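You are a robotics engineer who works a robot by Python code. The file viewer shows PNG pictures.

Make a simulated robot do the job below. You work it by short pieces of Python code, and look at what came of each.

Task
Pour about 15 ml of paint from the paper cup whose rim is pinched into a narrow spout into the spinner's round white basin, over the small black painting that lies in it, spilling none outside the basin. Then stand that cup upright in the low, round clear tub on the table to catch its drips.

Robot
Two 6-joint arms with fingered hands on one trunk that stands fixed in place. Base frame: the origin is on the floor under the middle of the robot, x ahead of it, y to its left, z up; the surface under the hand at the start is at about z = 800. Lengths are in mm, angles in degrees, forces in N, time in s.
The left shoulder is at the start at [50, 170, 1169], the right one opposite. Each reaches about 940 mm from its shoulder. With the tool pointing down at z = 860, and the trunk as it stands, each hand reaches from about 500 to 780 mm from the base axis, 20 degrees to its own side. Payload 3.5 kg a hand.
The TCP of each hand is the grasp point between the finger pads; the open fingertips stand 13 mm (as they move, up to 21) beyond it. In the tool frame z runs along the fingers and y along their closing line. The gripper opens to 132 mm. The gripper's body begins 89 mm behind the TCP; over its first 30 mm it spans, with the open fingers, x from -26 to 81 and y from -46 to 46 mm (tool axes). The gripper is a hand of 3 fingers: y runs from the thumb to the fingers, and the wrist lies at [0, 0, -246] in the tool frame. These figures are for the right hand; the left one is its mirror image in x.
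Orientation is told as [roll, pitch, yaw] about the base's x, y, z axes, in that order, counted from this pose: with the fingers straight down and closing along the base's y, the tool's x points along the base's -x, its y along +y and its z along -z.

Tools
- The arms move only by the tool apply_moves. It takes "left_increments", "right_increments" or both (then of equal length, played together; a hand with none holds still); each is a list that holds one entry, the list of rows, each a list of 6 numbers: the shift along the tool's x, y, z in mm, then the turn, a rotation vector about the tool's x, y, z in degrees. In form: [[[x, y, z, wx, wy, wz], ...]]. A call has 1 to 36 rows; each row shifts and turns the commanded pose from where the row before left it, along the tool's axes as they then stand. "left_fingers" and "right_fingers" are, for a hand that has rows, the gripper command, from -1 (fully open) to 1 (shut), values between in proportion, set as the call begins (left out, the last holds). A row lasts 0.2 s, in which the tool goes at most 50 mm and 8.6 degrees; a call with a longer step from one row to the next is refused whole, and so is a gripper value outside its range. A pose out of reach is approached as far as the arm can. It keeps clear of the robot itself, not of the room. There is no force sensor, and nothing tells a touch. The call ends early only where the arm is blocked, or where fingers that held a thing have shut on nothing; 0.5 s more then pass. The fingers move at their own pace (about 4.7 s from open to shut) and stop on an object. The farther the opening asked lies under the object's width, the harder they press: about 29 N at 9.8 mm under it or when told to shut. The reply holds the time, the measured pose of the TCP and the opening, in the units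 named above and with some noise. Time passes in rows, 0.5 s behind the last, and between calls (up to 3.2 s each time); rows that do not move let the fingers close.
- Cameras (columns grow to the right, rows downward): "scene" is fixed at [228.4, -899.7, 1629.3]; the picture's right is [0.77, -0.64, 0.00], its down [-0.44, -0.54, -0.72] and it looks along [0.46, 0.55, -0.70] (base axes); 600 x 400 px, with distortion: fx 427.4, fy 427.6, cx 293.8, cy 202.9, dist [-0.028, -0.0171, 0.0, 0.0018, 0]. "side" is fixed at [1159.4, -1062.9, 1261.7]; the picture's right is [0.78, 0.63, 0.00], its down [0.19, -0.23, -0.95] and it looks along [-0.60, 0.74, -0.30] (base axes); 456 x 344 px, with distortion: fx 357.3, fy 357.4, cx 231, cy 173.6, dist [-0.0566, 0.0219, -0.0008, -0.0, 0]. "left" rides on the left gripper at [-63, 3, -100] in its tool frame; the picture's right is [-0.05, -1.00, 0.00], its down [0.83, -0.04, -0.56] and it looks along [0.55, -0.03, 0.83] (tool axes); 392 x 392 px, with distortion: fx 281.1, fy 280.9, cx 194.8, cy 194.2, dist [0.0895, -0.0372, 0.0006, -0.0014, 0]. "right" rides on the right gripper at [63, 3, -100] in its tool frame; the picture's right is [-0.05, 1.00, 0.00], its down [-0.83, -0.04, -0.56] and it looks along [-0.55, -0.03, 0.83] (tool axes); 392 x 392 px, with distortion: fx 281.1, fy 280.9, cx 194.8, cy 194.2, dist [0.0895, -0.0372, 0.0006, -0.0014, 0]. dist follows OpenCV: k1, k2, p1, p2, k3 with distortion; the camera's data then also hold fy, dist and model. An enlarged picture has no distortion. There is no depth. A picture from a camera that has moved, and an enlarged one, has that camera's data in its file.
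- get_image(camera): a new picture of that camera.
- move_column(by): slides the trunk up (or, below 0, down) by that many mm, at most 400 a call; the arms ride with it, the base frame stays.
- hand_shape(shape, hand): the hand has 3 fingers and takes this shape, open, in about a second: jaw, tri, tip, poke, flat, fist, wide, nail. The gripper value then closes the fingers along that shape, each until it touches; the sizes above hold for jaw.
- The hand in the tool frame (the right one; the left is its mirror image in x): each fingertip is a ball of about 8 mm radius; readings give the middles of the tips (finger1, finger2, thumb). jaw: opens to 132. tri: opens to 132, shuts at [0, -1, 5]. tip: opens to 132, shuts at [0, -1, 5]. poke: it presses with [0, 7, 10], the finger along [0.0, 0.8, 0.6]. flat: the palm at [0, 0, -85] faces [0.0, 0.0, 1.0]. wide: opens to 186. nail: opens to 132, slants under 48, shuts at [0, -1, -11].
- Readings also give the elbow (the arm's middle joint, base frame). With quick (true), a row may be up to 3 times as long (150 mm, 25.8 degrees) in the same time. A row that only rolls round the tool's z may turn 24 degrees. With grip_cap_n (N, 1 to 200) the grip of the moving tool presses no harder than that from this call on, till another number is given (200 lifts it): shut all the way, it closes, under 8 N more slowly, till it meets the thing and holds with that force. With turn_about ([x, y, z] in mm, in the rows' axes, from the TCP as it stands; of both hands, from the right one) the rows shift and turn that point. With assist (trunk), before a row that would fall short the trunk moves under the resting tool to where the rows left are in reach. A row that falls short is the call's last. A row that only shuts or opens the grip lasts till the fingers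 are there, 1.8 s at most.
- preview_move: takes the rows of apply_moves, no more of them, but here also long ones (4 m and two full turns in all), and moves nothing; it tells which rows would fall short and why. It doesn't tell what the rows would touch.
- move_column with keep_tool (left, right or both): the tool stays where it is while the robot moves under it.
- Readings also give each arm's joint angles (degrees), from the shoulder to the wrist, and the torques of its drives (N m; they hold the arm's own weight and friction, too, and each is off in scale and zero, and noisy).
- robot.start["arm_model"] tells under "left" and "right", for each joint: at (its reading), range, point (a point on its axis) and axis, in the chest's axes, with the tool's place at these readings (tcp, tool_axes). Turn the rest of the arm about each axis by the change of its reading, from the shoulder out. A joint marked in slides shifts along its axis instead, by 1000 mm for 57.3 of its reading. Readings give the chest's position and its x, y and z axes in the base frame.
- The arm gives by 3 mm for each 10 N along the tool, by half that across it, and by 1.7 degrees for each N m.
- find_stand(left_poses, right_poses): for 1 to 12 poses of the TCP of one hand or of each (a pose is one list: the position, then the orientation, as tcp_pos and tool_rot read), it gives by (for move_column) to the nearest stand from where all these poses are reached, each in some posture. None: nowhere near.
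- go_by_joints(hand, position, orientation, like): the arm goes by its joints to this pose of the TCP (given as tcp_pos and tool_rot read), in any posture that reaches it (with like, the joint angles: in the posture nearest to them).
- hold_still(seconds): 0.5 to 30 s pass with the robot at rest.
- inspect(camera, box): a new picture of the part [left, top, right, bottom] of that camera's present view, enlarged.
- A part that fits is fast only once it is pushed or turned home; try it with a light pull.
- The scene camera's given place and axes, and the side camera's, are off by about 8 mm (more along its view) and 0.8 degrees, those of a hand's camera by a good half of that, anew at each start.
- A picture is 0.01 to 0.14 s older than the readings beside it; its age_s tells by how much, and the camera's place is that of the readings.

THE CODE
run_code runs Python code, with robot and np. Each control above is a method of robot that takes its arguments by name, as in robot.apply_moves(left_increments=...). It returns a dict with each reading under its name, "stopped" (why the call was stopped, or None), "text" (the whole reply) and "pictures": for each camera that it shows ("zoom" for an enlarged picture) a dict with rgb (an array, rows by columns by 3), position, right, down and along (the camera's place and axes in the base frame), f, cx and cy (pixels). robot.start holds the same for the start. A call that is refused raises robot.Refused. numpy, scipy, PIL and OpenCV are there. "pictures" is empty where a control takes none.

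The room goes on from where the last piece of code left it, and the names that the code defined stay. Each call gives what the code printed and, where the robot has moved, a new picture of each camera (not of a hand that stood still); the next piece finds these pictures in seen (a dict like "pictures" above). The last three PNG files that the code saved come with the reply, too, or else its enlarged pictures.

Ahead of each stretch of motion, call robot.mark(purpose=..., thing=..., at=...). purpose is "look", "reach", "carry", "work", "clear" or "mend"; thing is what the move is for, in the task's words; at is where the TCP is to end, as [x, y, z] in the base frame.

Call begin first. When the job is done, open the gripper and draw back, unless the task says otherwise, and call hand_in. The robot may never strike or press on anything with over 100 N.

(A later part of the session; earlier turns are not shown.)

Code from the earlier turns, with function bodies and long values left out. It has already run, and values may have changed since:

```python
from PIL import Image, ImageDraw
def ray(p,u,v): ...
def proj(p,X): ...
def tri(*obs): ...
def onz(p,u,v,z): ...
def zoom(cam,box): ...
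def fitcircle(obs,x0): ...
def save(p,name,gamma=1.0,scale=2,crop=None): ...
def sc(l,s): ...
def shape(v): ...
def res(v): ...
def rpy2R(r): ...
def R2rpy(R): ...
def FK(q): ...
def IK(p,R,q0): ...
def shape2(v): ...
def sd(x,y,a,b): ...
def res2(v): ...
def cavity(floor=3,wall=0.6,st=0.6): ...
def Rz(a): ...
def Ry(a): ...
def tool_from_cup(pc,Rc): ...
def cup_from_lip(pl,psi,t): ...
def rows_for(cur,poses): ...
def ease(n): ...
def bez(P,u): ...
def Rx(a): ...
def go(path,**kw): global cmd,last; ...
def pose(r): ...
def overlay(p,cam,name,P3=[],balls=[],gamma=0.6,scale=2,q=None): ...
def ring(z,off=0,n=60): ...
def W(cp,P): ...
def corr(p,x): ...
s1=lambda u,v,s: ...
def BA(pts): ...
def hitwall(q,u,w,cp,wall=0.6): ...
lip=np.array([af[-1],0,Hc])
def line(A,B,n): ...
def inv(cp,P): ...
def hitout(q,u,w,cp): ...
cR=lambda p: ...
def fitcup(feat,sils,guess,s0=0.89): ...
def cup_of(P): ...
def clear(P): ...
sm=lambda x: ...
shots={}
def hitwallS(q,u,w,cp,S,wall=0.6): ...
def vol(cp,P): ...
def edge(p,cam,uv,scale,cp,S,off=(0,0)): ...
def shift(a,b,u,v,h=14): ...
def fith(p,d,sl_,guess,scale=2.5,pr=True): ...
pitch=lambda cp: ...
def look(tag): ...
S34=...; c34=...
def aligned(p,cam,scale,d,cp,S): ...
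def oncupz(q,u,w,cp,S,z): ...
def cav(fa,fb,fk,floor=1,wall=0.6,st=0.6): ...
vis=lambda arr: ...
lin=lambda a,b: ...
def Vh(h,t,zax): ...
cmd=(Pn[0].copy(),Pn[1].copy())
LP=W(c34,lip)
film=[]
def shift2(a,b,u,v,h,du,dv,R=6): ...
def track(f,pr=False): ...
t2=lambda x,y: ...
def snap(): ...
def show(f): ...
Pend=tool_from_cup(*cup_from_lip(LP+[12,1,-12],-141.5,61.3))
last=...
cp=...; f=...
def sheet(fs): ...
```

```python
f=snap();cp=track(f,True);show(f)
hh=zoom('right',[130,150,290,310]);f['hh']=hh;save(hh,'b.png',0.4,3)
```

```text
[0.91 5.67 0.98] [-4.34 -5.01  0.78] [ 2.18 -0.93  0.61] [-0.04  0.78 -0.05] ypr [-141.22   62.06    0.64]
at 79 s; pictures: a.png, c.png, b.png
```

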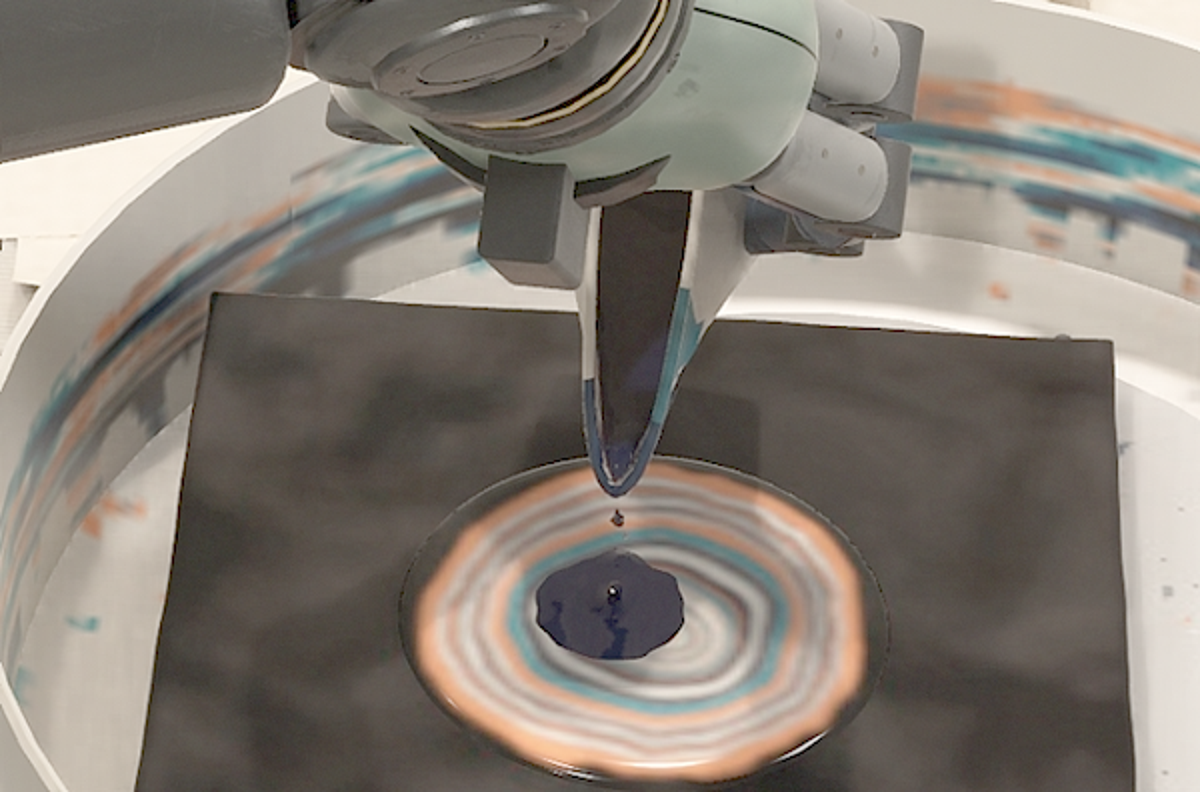

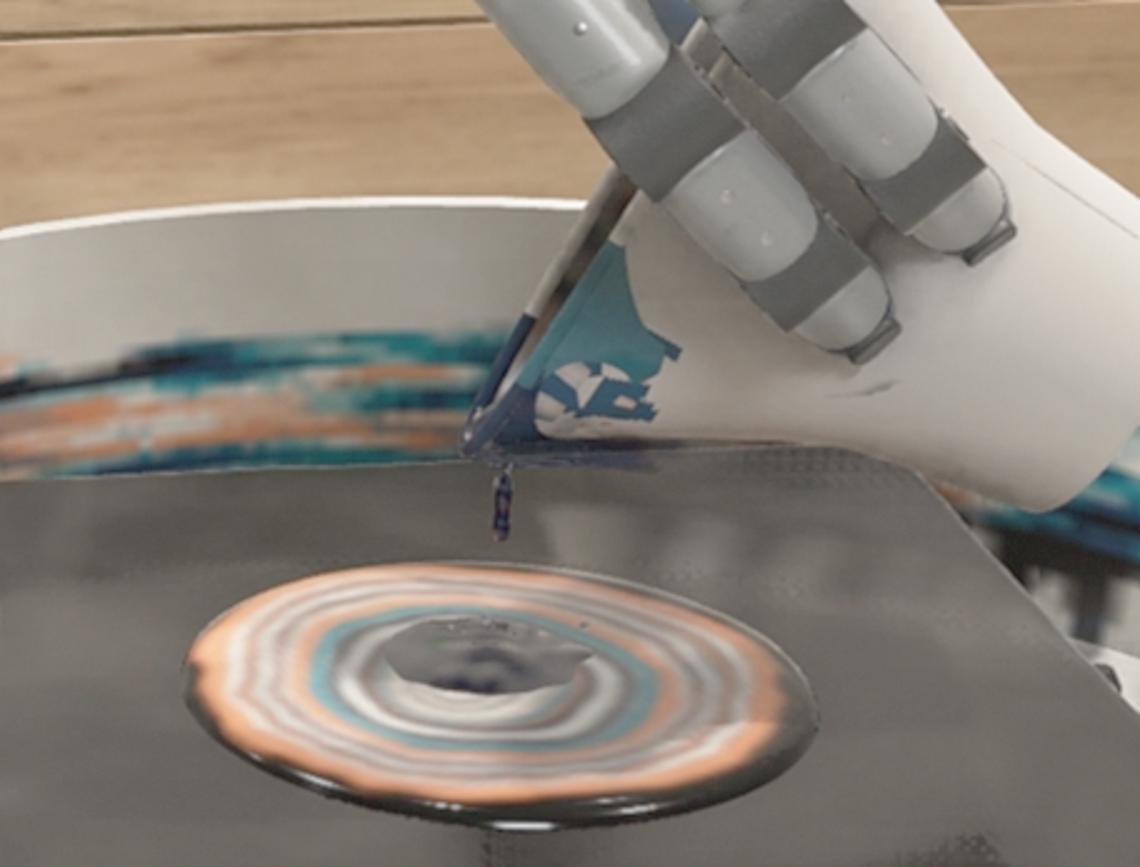

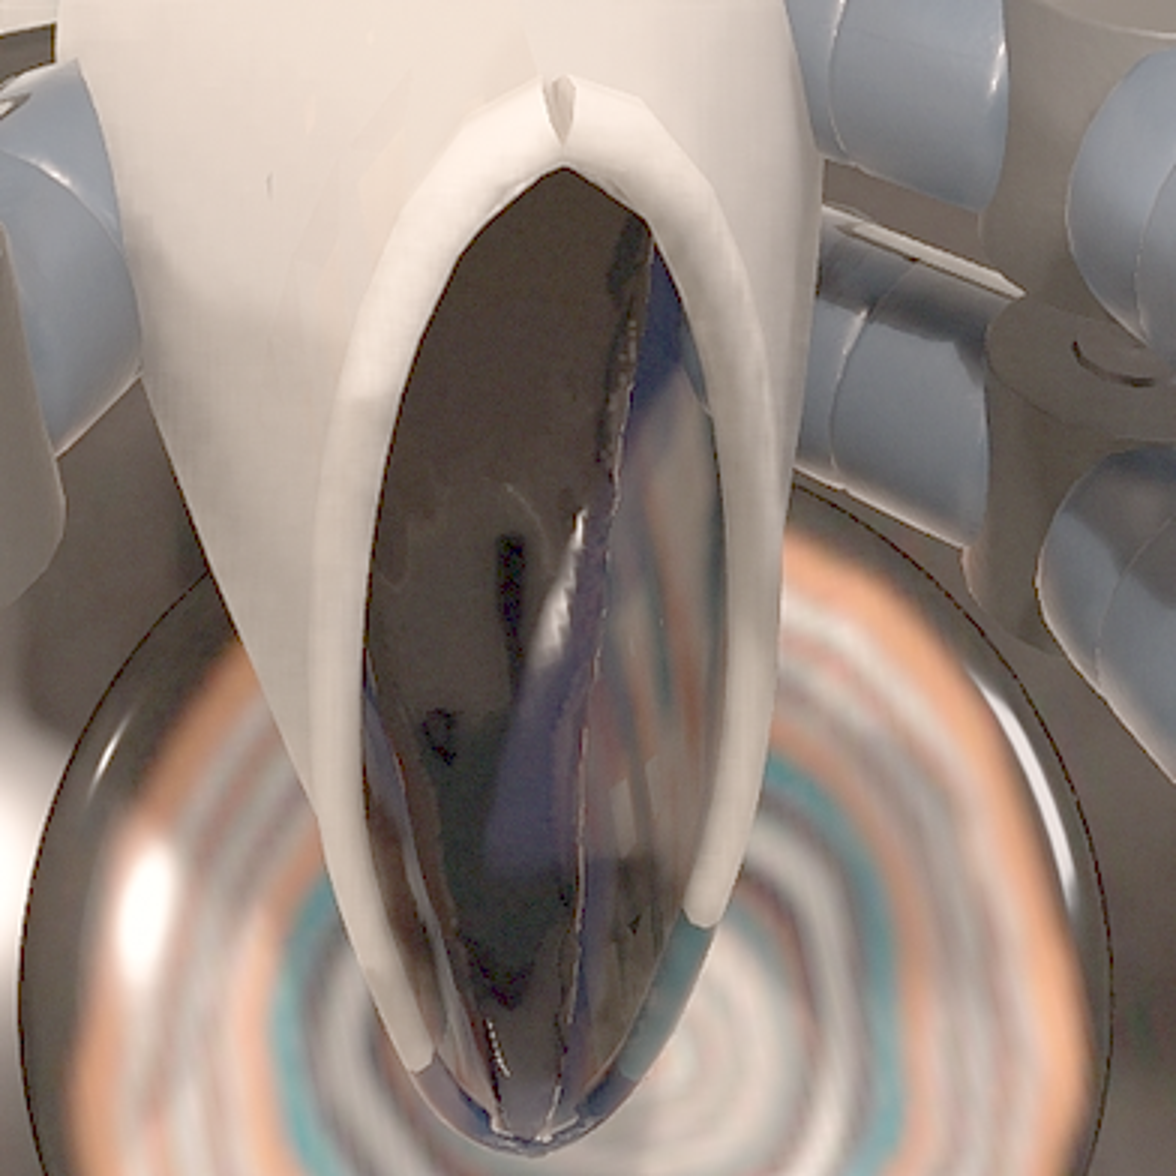

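```python
c79,S79=fith(hh,dict(back=(563,128),r1=(423,1069),r2=(702,925),r3=(633,1077),spout=(530,1147)),[(57,20),(195,520),(290,750),(800,70),(822,230),(800,470)],cp,scale=3)
E79=[(653,240),(640,340),(627,420),(611,530),(597,670),(583,800),(578,950),(366,650),(398,760),(420,860),(452,970)]
edge(hh,'right',E79,3,cp,S34);edge(hh,'right',E79,3,c79,S79)
f=snap();cp=track(f,True);show(f)
hh=zoom('right',[130,150,290,310]);f['hh']=hh;save(hh,'b.png',0.4,3)
```

```text
cup [ 846.13 -302.53  959.57] ypr [-141.19   61.93   -0.79] S 0.8489269780191061 rms 1.3854977454671562
right [22.43 17.96 28.09] below lip -6.14 [13.1, 11.1]
right [25.12 15.76 35.38] below lip -7.17 [15.8, 13.6]
right [27.57 13.88 40.81] below lip -7.53 [16.8, 14.5]
right [31.4  11.59 47.81] below lip -7.42 [16.5, 14.3]
right [36.61  9.31 56.41] below lip -6.84 [14.9, 12.8]
right [41.62  7.17 64.17] below lip -6.03 [12.8, 10.8]
right [47.02  5.62 73.24] below lip -5.50 [11.6, 9.7]
right [ 34.99 -10.08  53.96] below lip -7.02 [15.4, 13.2]
right [39.39 -8.14 60.75] below lip -6.32 [13.6, 11.5]
right [42.96 -6.98 67.01] below lip -6.11 [13.0, 11.0]
right [47.91 -5.05 73.49] below lip -4.78 [9.9, 8.1]
right [21.25 19.29 28.26] below lip -6.90 [15.5, 13.3]
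right [24.24 16.88 35.35] below lip -7.61 [17.4, 15.1]
right [26.86 14.83 40.69] below lip -7.82 [18.0, 15.7]
right [30.82 12.28 47.68] below lip -7.63 [17.5, 15.2]
right [36.17  9.69 56.27] below lip -6.97 [15.7, 13.4]
right [41.46  7.28 63.98] below lip -5.94 [13.0, 10.9]
right [47.15  5.44 73.04] below lip -5.20 [11.2, 9.3]
right [ 34.71 -10.1   53.27] below lip -6.97 [15.7, 13.4]
right [38.98 -8.31 60.28] below lip -6.49 [14.4, 12.3]
right [42.42 -7.31 66.7 ] below lip -6.48 [14.3, 12.2]
right [47.16 -5.55 73.38] below lip -5.42 [11.7, 9.8]
[ 1.06 11.13  0.99] [-4.3  -6.5   0.79] [ 2.04 -2.15  0.65] [-0.02  1.52 -0.02] ypr [-141.13   62.8     0.74]
at 79 s; pictures: a.png, c.png, b.png
```

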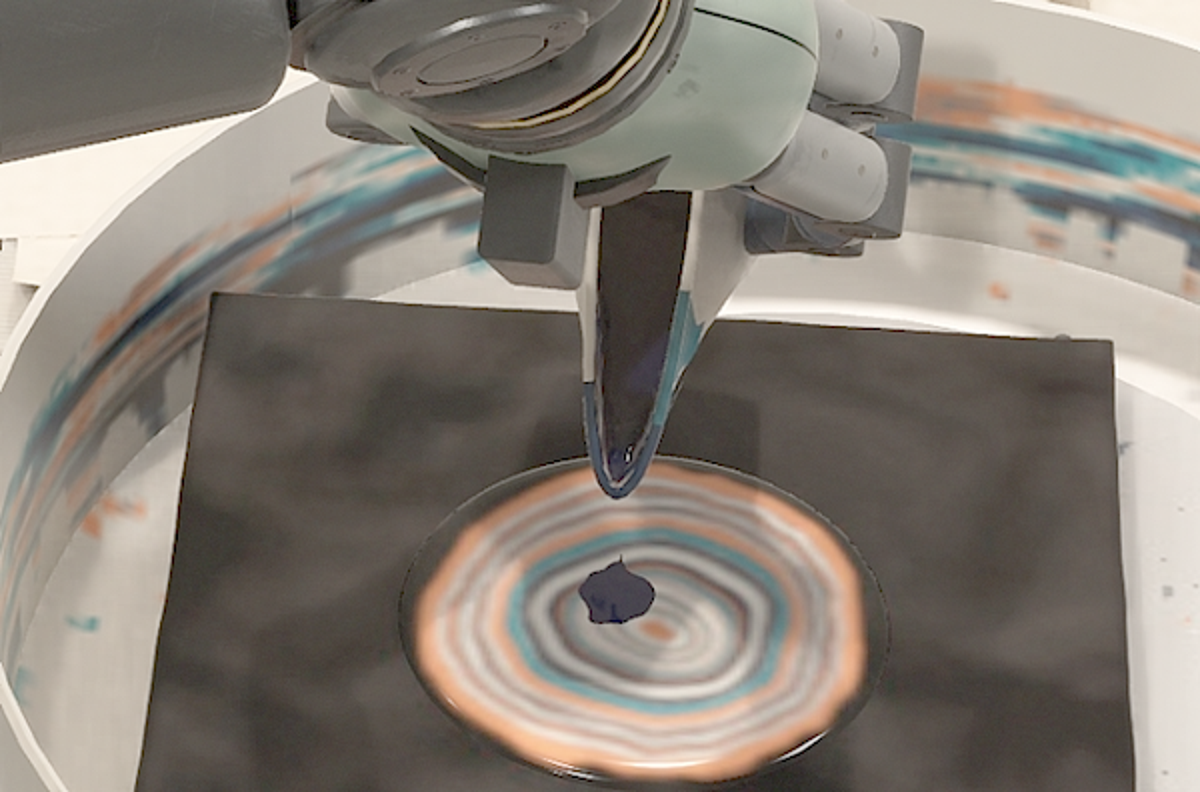

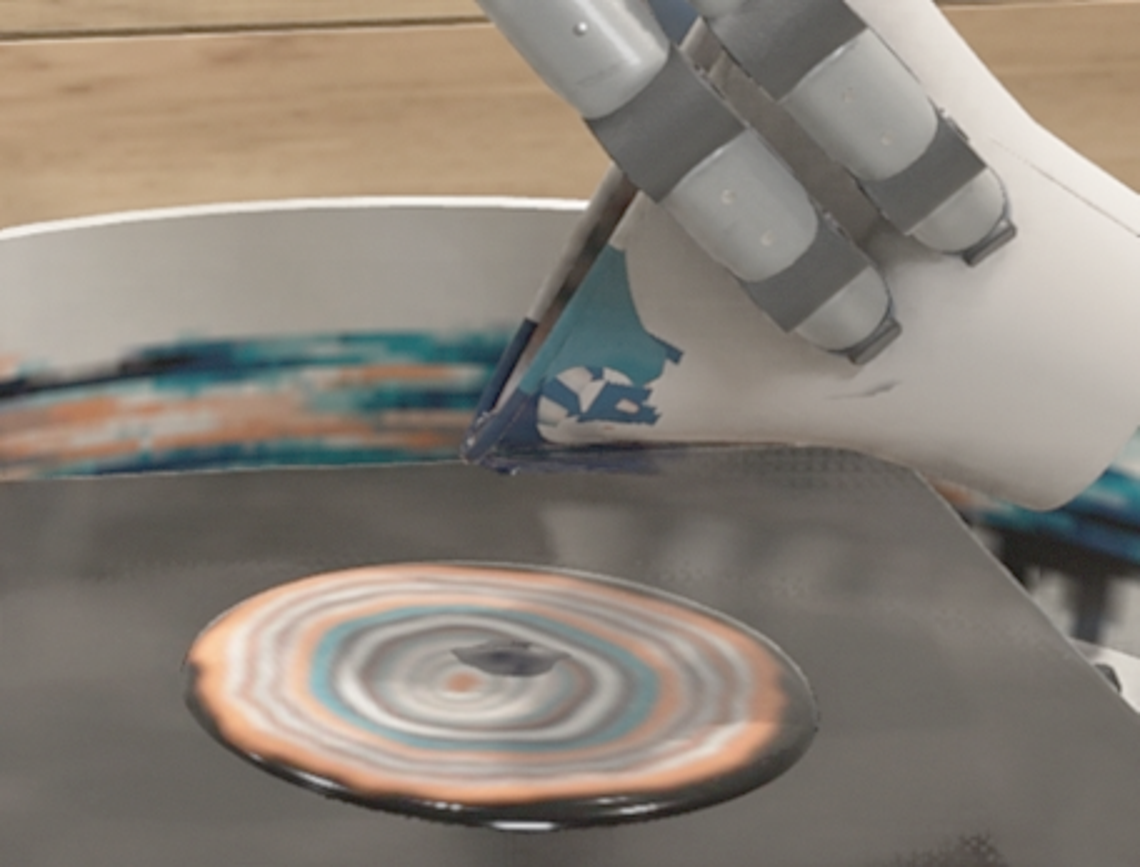

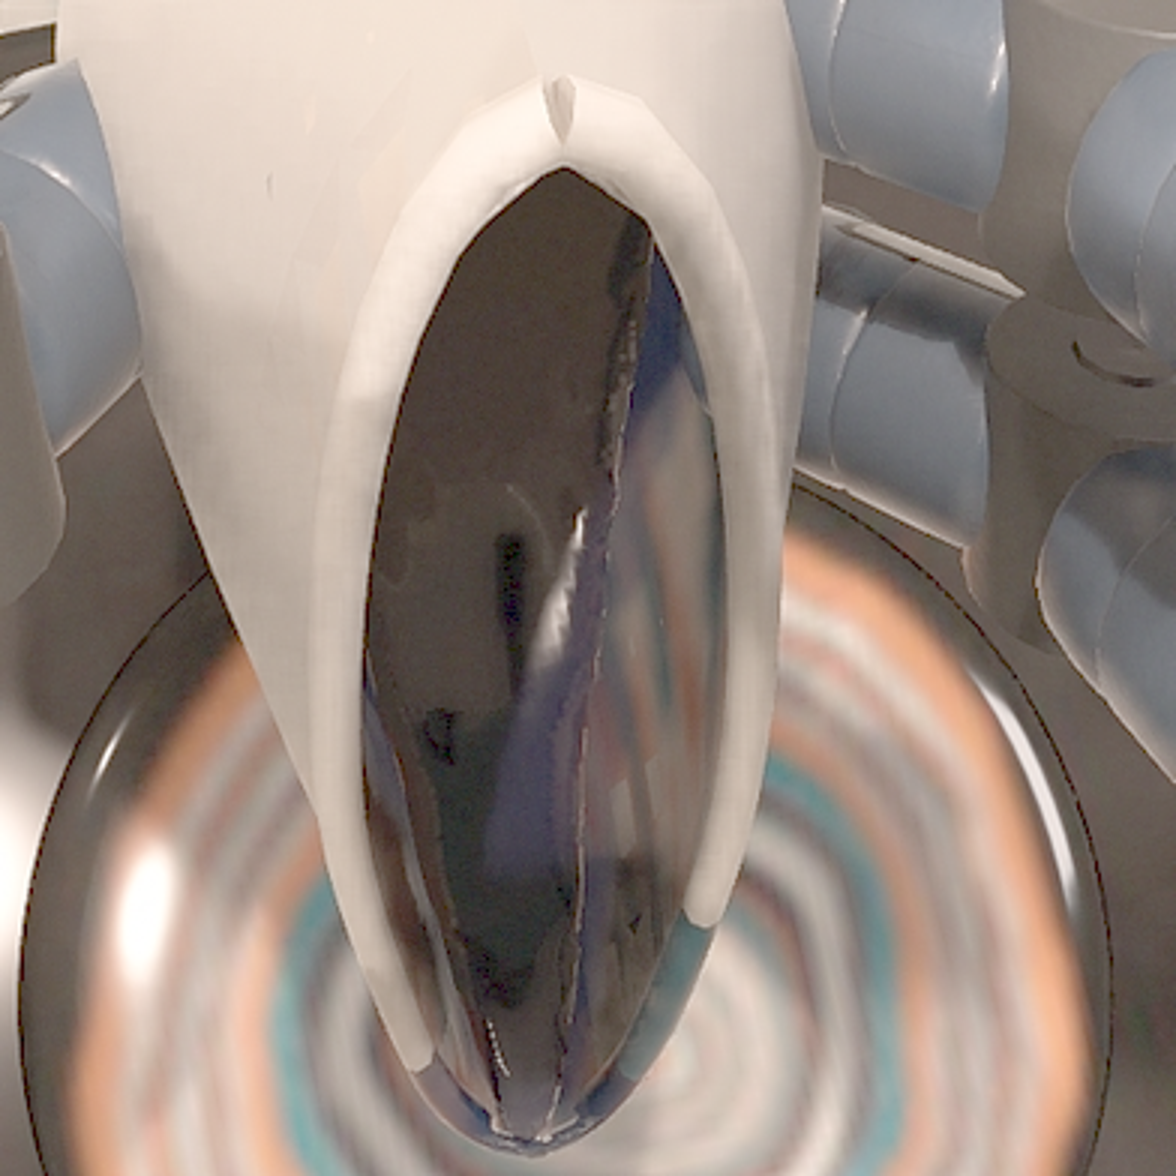

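```python
hb=zoom('right',[130,150,290,310])
Pend=tool_from_cup(*cup_from_lip(LP+[0,0,1],-141.5,49.4))
robot.mark(purpose='work',thing='end the pour from the pinched paper cup',at=[float(x) for x in Pend[0]])
r=go(line(cmd,Pend,6))
last=robot.hold_still(seconds=3.0)
f=snap();cp=track(f,True);show(f)
hh=zoom('right',[130,150,290,310]);f['hh']=hh
o=Image.new('RGB',(1500,1176));o.paste(save(hb,'tmp.jpg',0.4,3,(70,0,320,392)),(0,0));o.paste(save(hh,'tmp.jpg',0.4,3,(70,0,320,392)),(750,0));o.save('b.png')
```

```text
stopped None t 81.0
cmd [ 808.82 -323.12  990.15] [   5.33   30.83 -140.5 ]
right_tcp_pos [809.1, -323.3, 989.4]
right_tool_rot [5.5, 30.7, -140.7]
right_finger_gap 27.1
right_shape jaw
right_fingertips [[11.8, 20.5, 4.6], [-11.6, 22.4, 5.0], [0.0, -21.9, 4.7]]
right_joint angles [18.3, 92.7, 0.0, 15.0, 23.4, -71.8, 30.6]
right_joint torques [-1.37, 18.89, 0.4, 2.35, 0.48, 0.3, 0.0]
right_elbow [601.4, -355.1, 1197.8]
right joints allow a turn about the tool's z of [140.0, -200.0]
chest position [0.8, -0.6, 1168.3]
[ 1.05 11.01  0.99] [0.27 0.14 0.96] [ 1.15 -1.8   0.92] [-0.27  1.47  0.18] ypr [-141.32   50.74    0.19]
at 84 s; pictures: scene, right, side, a.png, c.png, b.png
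```

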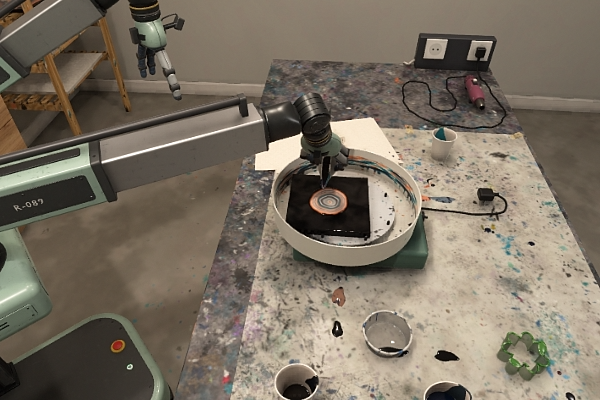

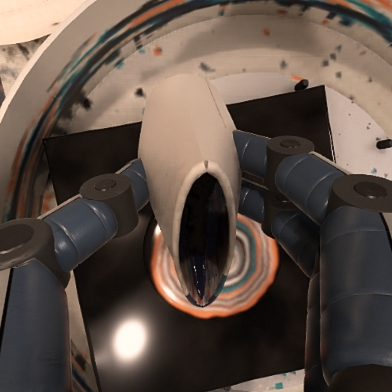

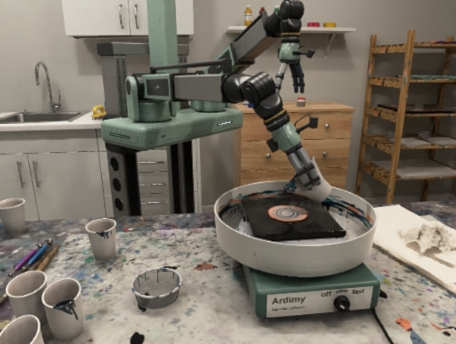

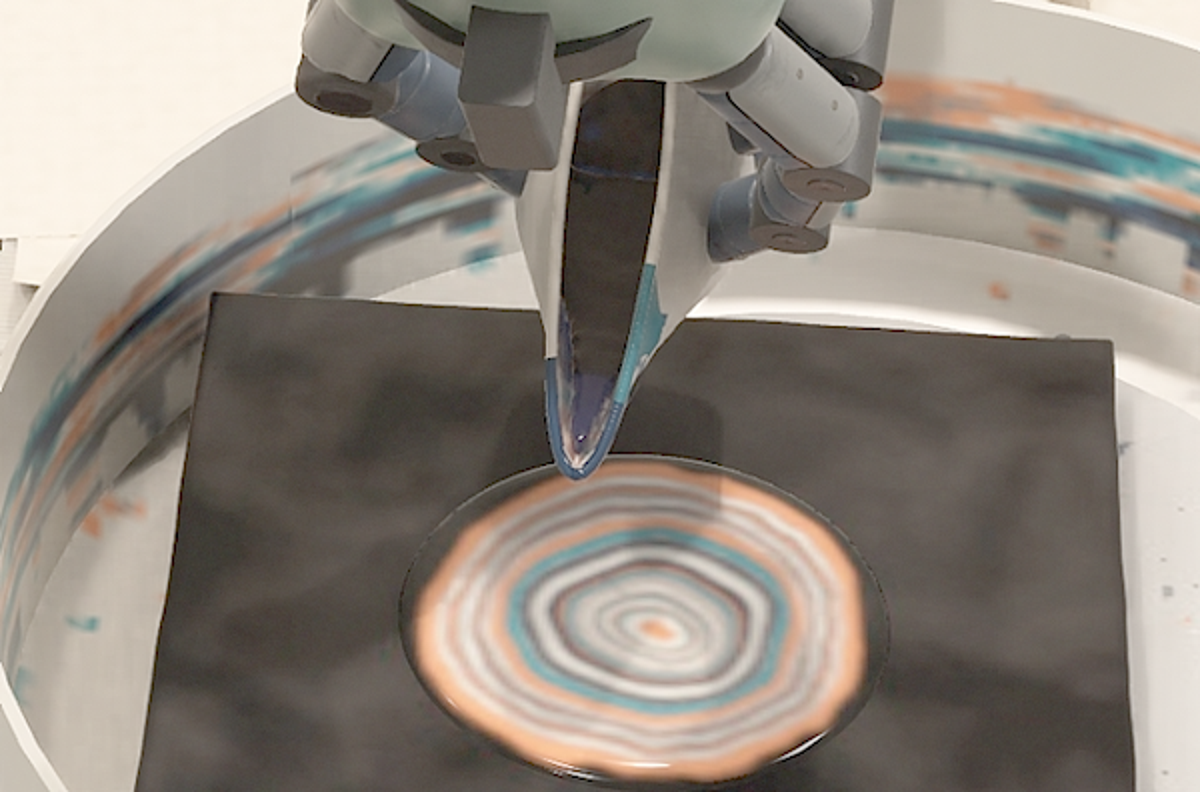

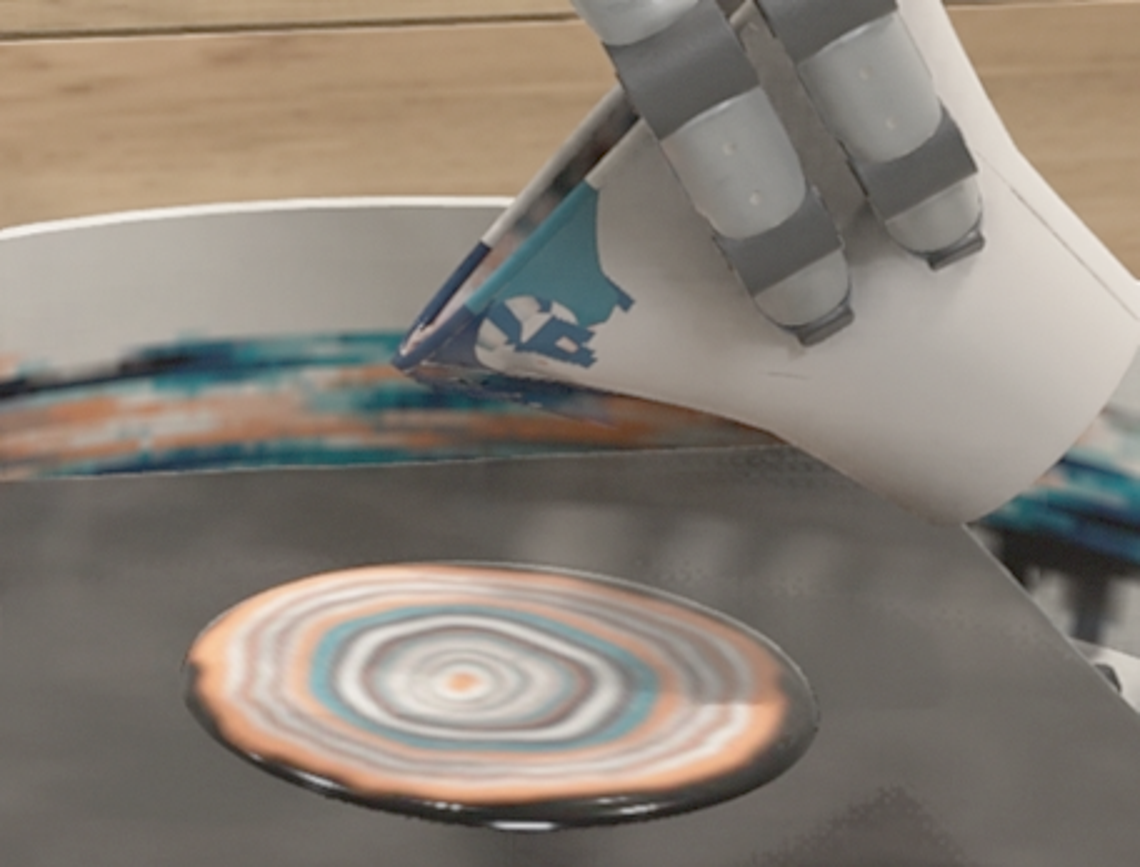

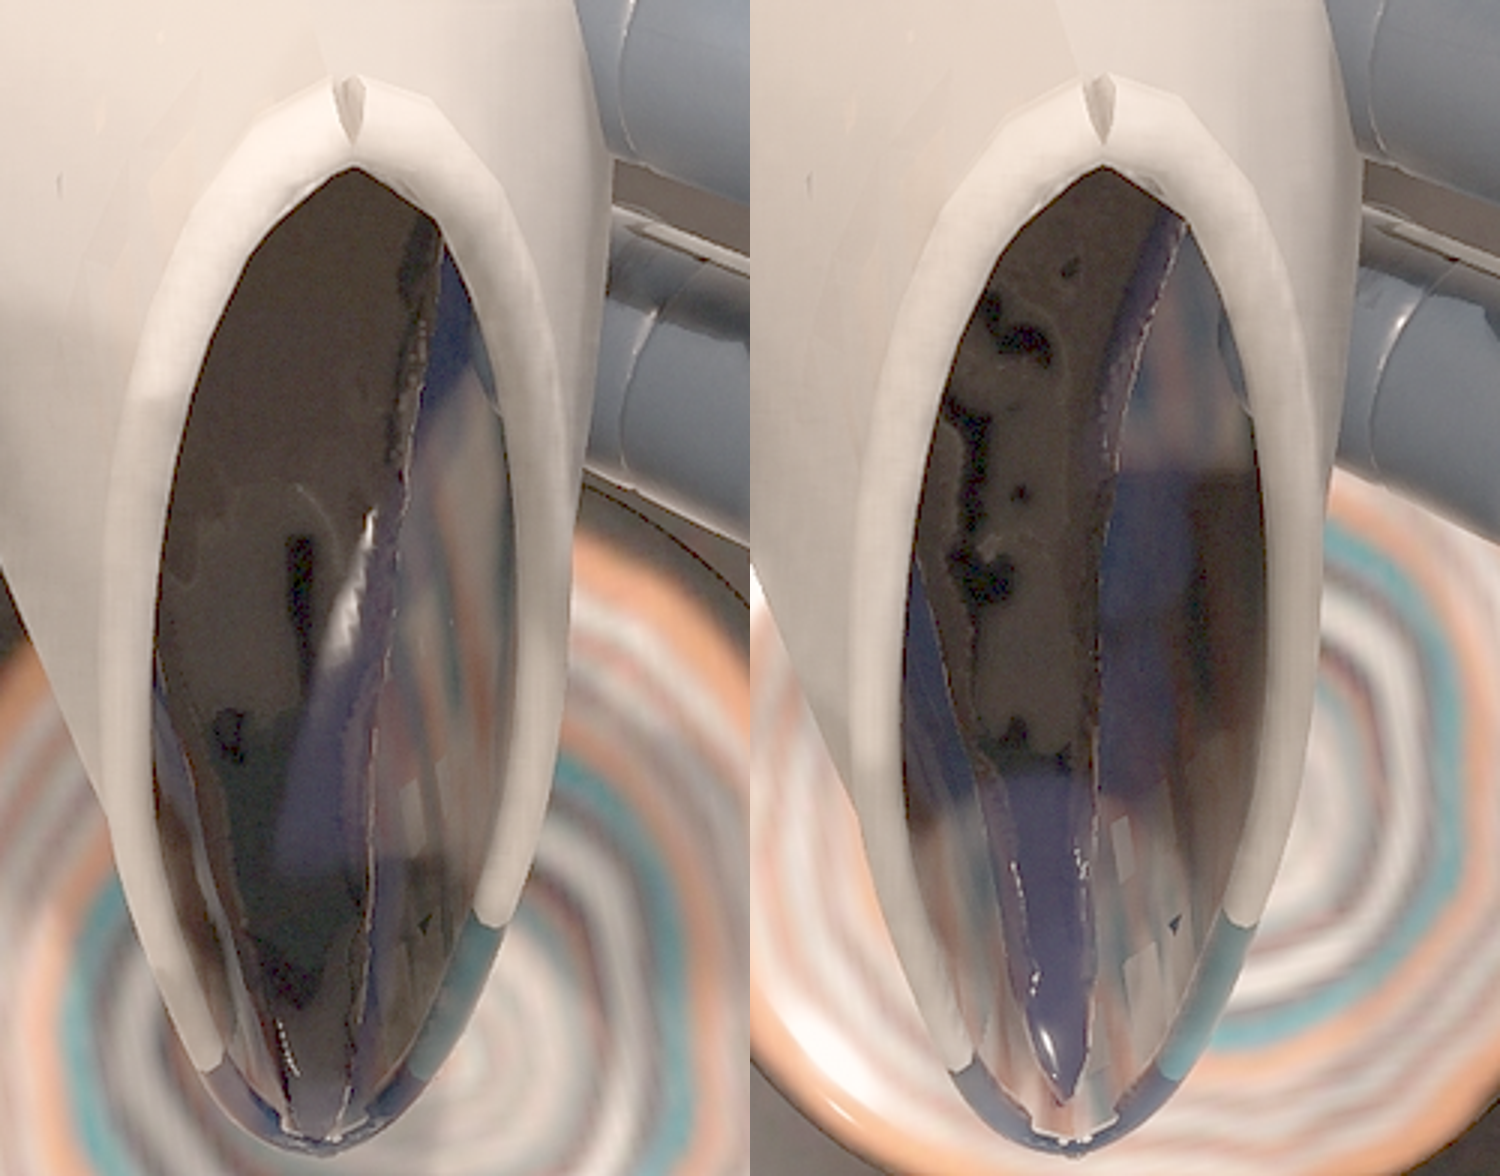

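```python
f84=f
f=snap();cp=track(f,True);hh=zoom('right',[130,150,290,310]);f['hh']=hh
o=Image.new('RGB',(1500,1150))
for j,p in enumerate([shots['t50']['e'],f84['e'],f['e']]):
    y0=80 if j==0 else 20
    o.paste(save(p,'tmp.jpg',0.35,5,(255,y0,355,y0+230)),(500*j,0))
o.save('a.png');save(f['h'],'b.png',0.6,2.5);save(hh,'c.png',0.4,3)
```

```text
[ 1.05 11.    0.99] [0.27 0.13 0.96] [ 1.15 -1.8   0.92] [-0.27  1.47  0.18] ypr [-141.32   50.74    0.19]
at 84 s; pictures: a.png, b.png, c.png
```

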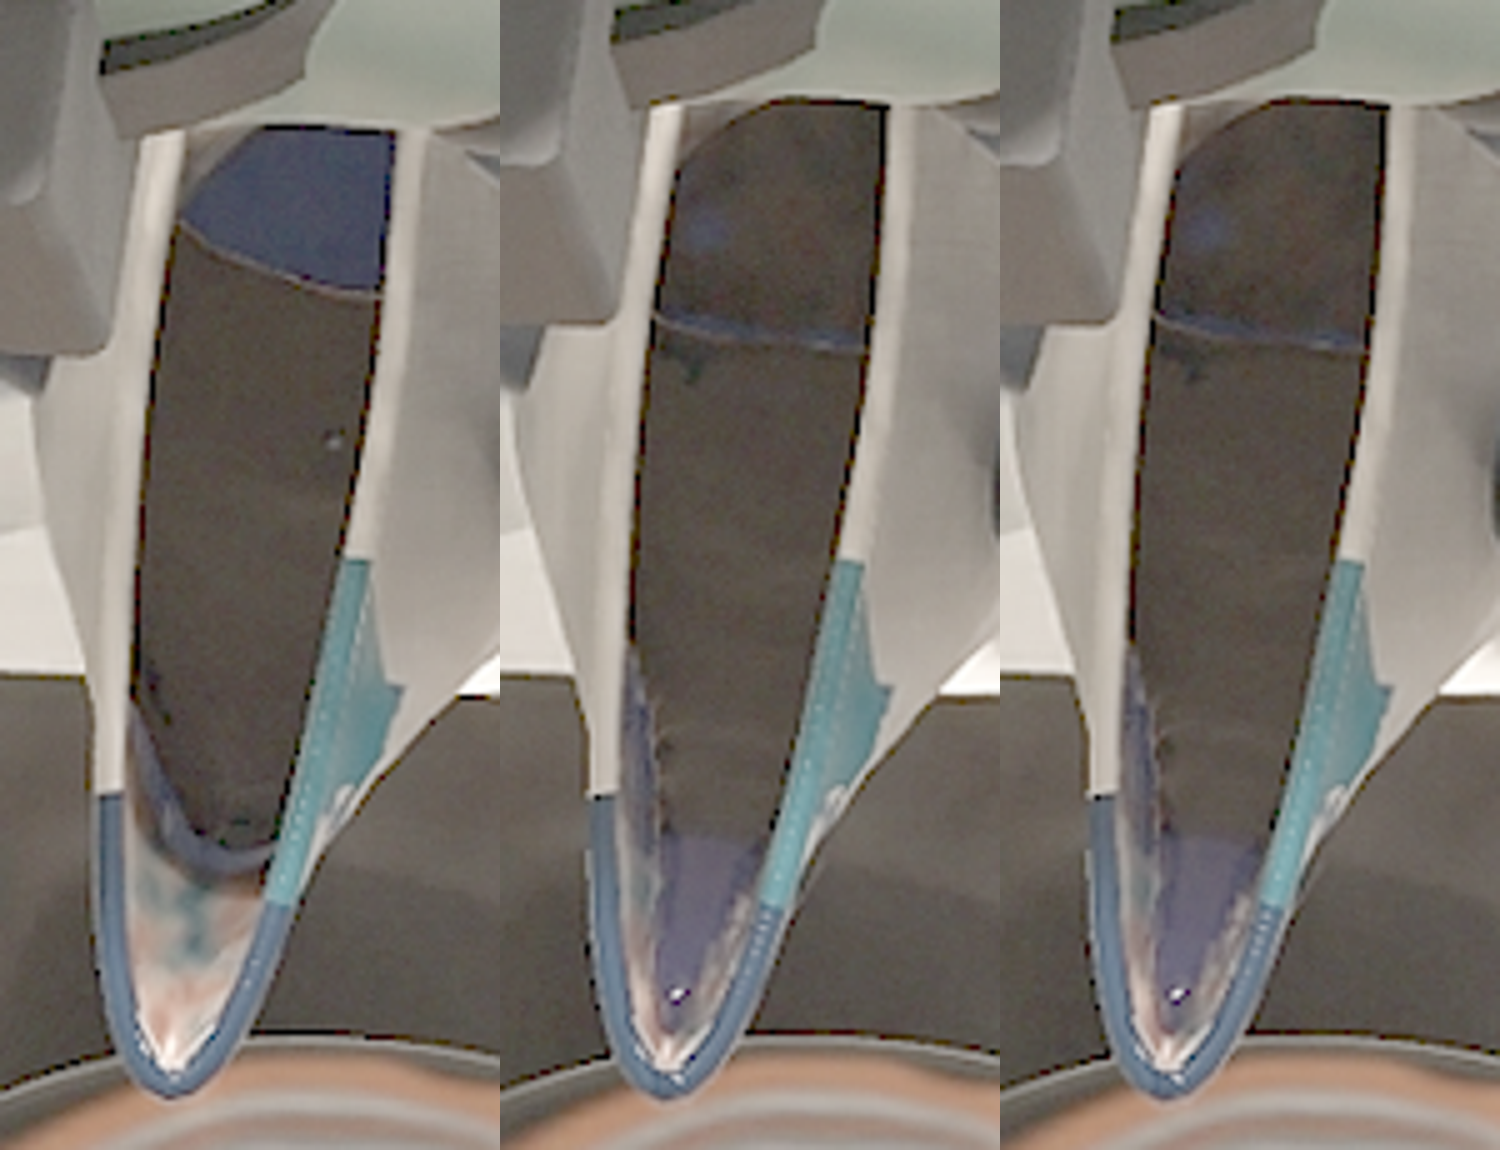

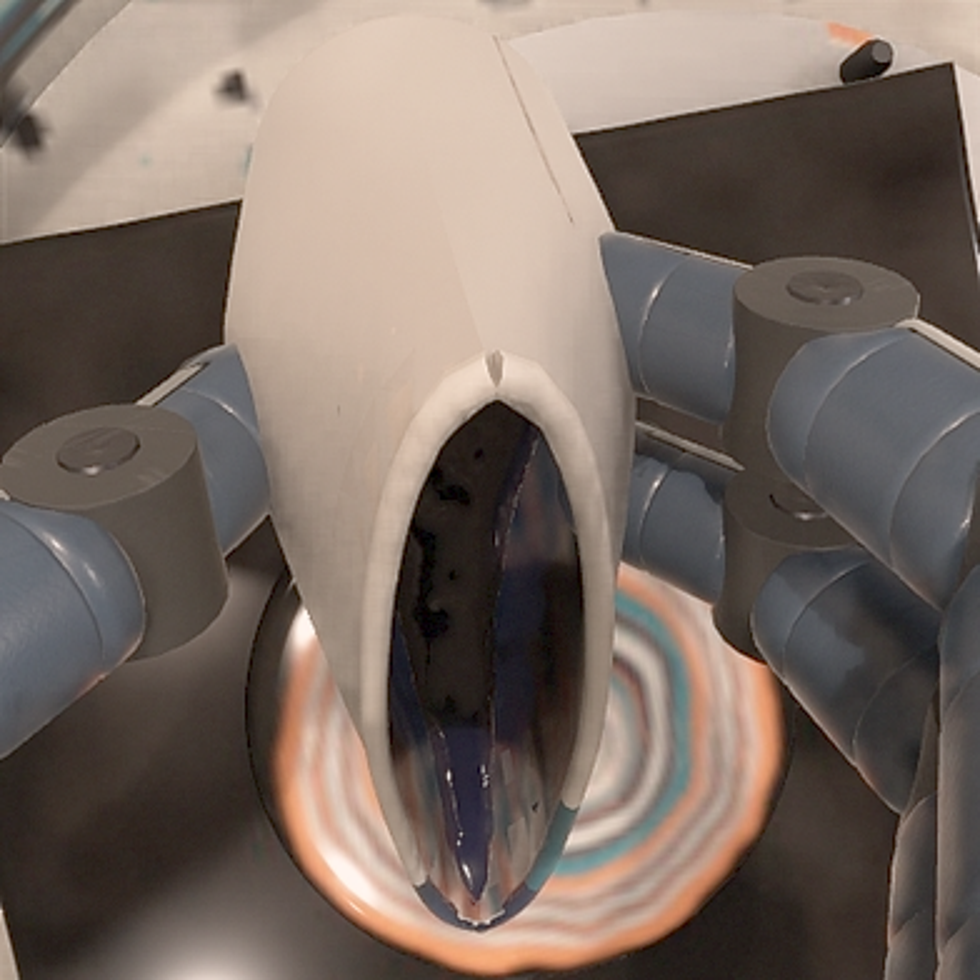

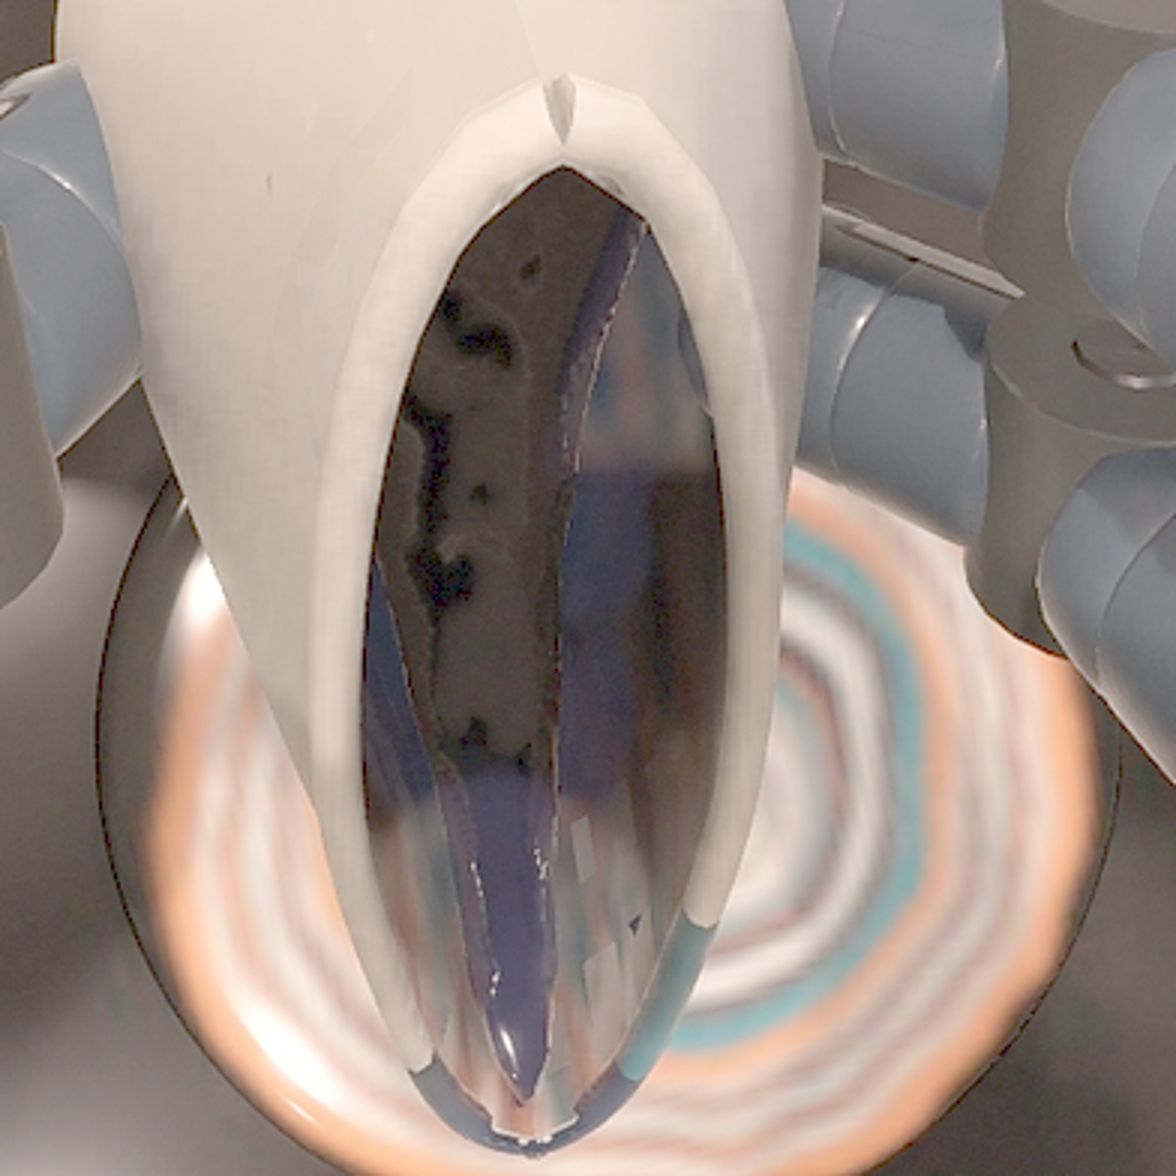

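```python
c84,S84=fitcup([('right',f['h'],2.5,dict(back=(495,377),r1=(422,884),r2=(571,807),r3=(534,890),spout=(479,924),st=(572,222),sb=(497,37))),
('side',f84['s'],2.5,dict(spout=(400,364),r1=(485,244),r2=(590,184),r3=(469,307))),
('scene',f84['e'],2,dict(spout=(577,474),r1=(551,358),r2=(650,265),r3=(618,402)))],
[('side',f84['s'],2.5,[(955,524),(1030,485),(1100,415),(1030,170),(870,485),(780,435),(690,406)])],cp,0.86)
def far(p,feat,edgepts,cp,S):
    q=aligned(p,'scene',1,feat,cp,S)
    for u,w in edgepts:
        P=oncupz(q,u,w,cp,S,4.5);print('far',P,'below lip %.2f'%((lip-P)@cp[1][2]),vol(cp,P)[1])
tA=lambda x,y:((x+.5)/5-.5+255,(y+.5)/5-.5+80);tB=lambda x,y:((x-1000+.5)/5-.5+255,(y+.5)/5-.5+20)
far(shots['t50']['e'],dict(spout=tA(170,1087),r1=tA(109,795),r2=tA(357,560),r3=tA(280,903)),[tA(185,228),tA(240,263),tA(310,286),tA(375,297)],c34,S34)
far(f['e'],dict(spout=tB(1167,1089),r1=tB(1101,797),r2=tB(1351,562),r3=tB(1270,905)),[tB(1158,317),tB(1220,337),tB(1300,347),tB(1360,352)],c84,S84)
edge(hh,'right',[(645,228),(617,310),(588,400),(570,520),(560,650),(375,560),(410,690)],3,c84,S84)
last=robot.hold_still(seconds=5.0)
f=snap();cp=track(f,True);hh=zoom('right',[130,150,290,310]);f['hh']=hh
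def cmp3(ps):
    o=Image.new('RGB',(1500,1150))
    for j,p in enumerate(ps):
        y0=80 if j==0 else 20
        o.paste(save(p,'tmp.jpg',0.35,5,(255,y0,355,y0+230)),(500*j,0))
    o.save('a.png')
cmp3([shots['t50']['e'],f84['e'],f['e']]);save(hh,'c.png',0.4,3)
bz=zoom('scene',[265,140,430,250]);save(bz,'b.png',0.5,2.5)
```

```text
cup [ 835.31 -304.54  953.66] yaw,pitch,roll [-141.34   50.54    0.3 ] S [1.   0.83 1.  ] rms 0.8572394127638076 camshift [-2.1  -0.62  1.32  0.67 -1.15 -0.43]
far [-10.79 -19.42   4.5 ] below lip -2.93 41.1
far [ -8.44 -13.52   4.5 ] below lip -1.19 34.9
far [-7.26 -6.3   4.5 ] below lip -0.36 32.1
far [-7.04  0.24  4.5 ] below lip -0.26 31.8
far [ -3.05 -19.68   4.5 ] below lip 2.60 22.8
far [ -2.03 -13.03   4.5 ] below lip 3.37 20.8
far [-2.05 -4.68  4.5 ] below lip 3.33 20.9
far [-2.27  1.53  4.5 ] below lip 3.13 21.4
right [22.66 17.48 27.15] below lip 7.94 [14.6, 11.5]
right [25.69 14.18 32.41] below lip 6.95 [16.6, 13.2]
right [28.8  10.73 38.25] below lip 5.65 [19.4, 15.7]
right [32.81  8.04 46.12] below lip 3.75 [24.0, 19.9]
right [37.66  6.09 54.24] below lip 2.34 [27.9, 23.4]
right [32.78 -9.7  48.07] below lip 2.55 [27.3, 22.9]
right [37.85 -7.56 56.27] below lip 1.24 [31.2, 26.5]
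[ 1.05 11.01  0.99] [0.28 0.13 0.96] [ 1.15 -1.8   0.92] [-0.27  1.47  0.18] ypr [-141.31   50.74    0.19]
at 89 s; pictures: scene, side, a.png, c.png, b.png
```

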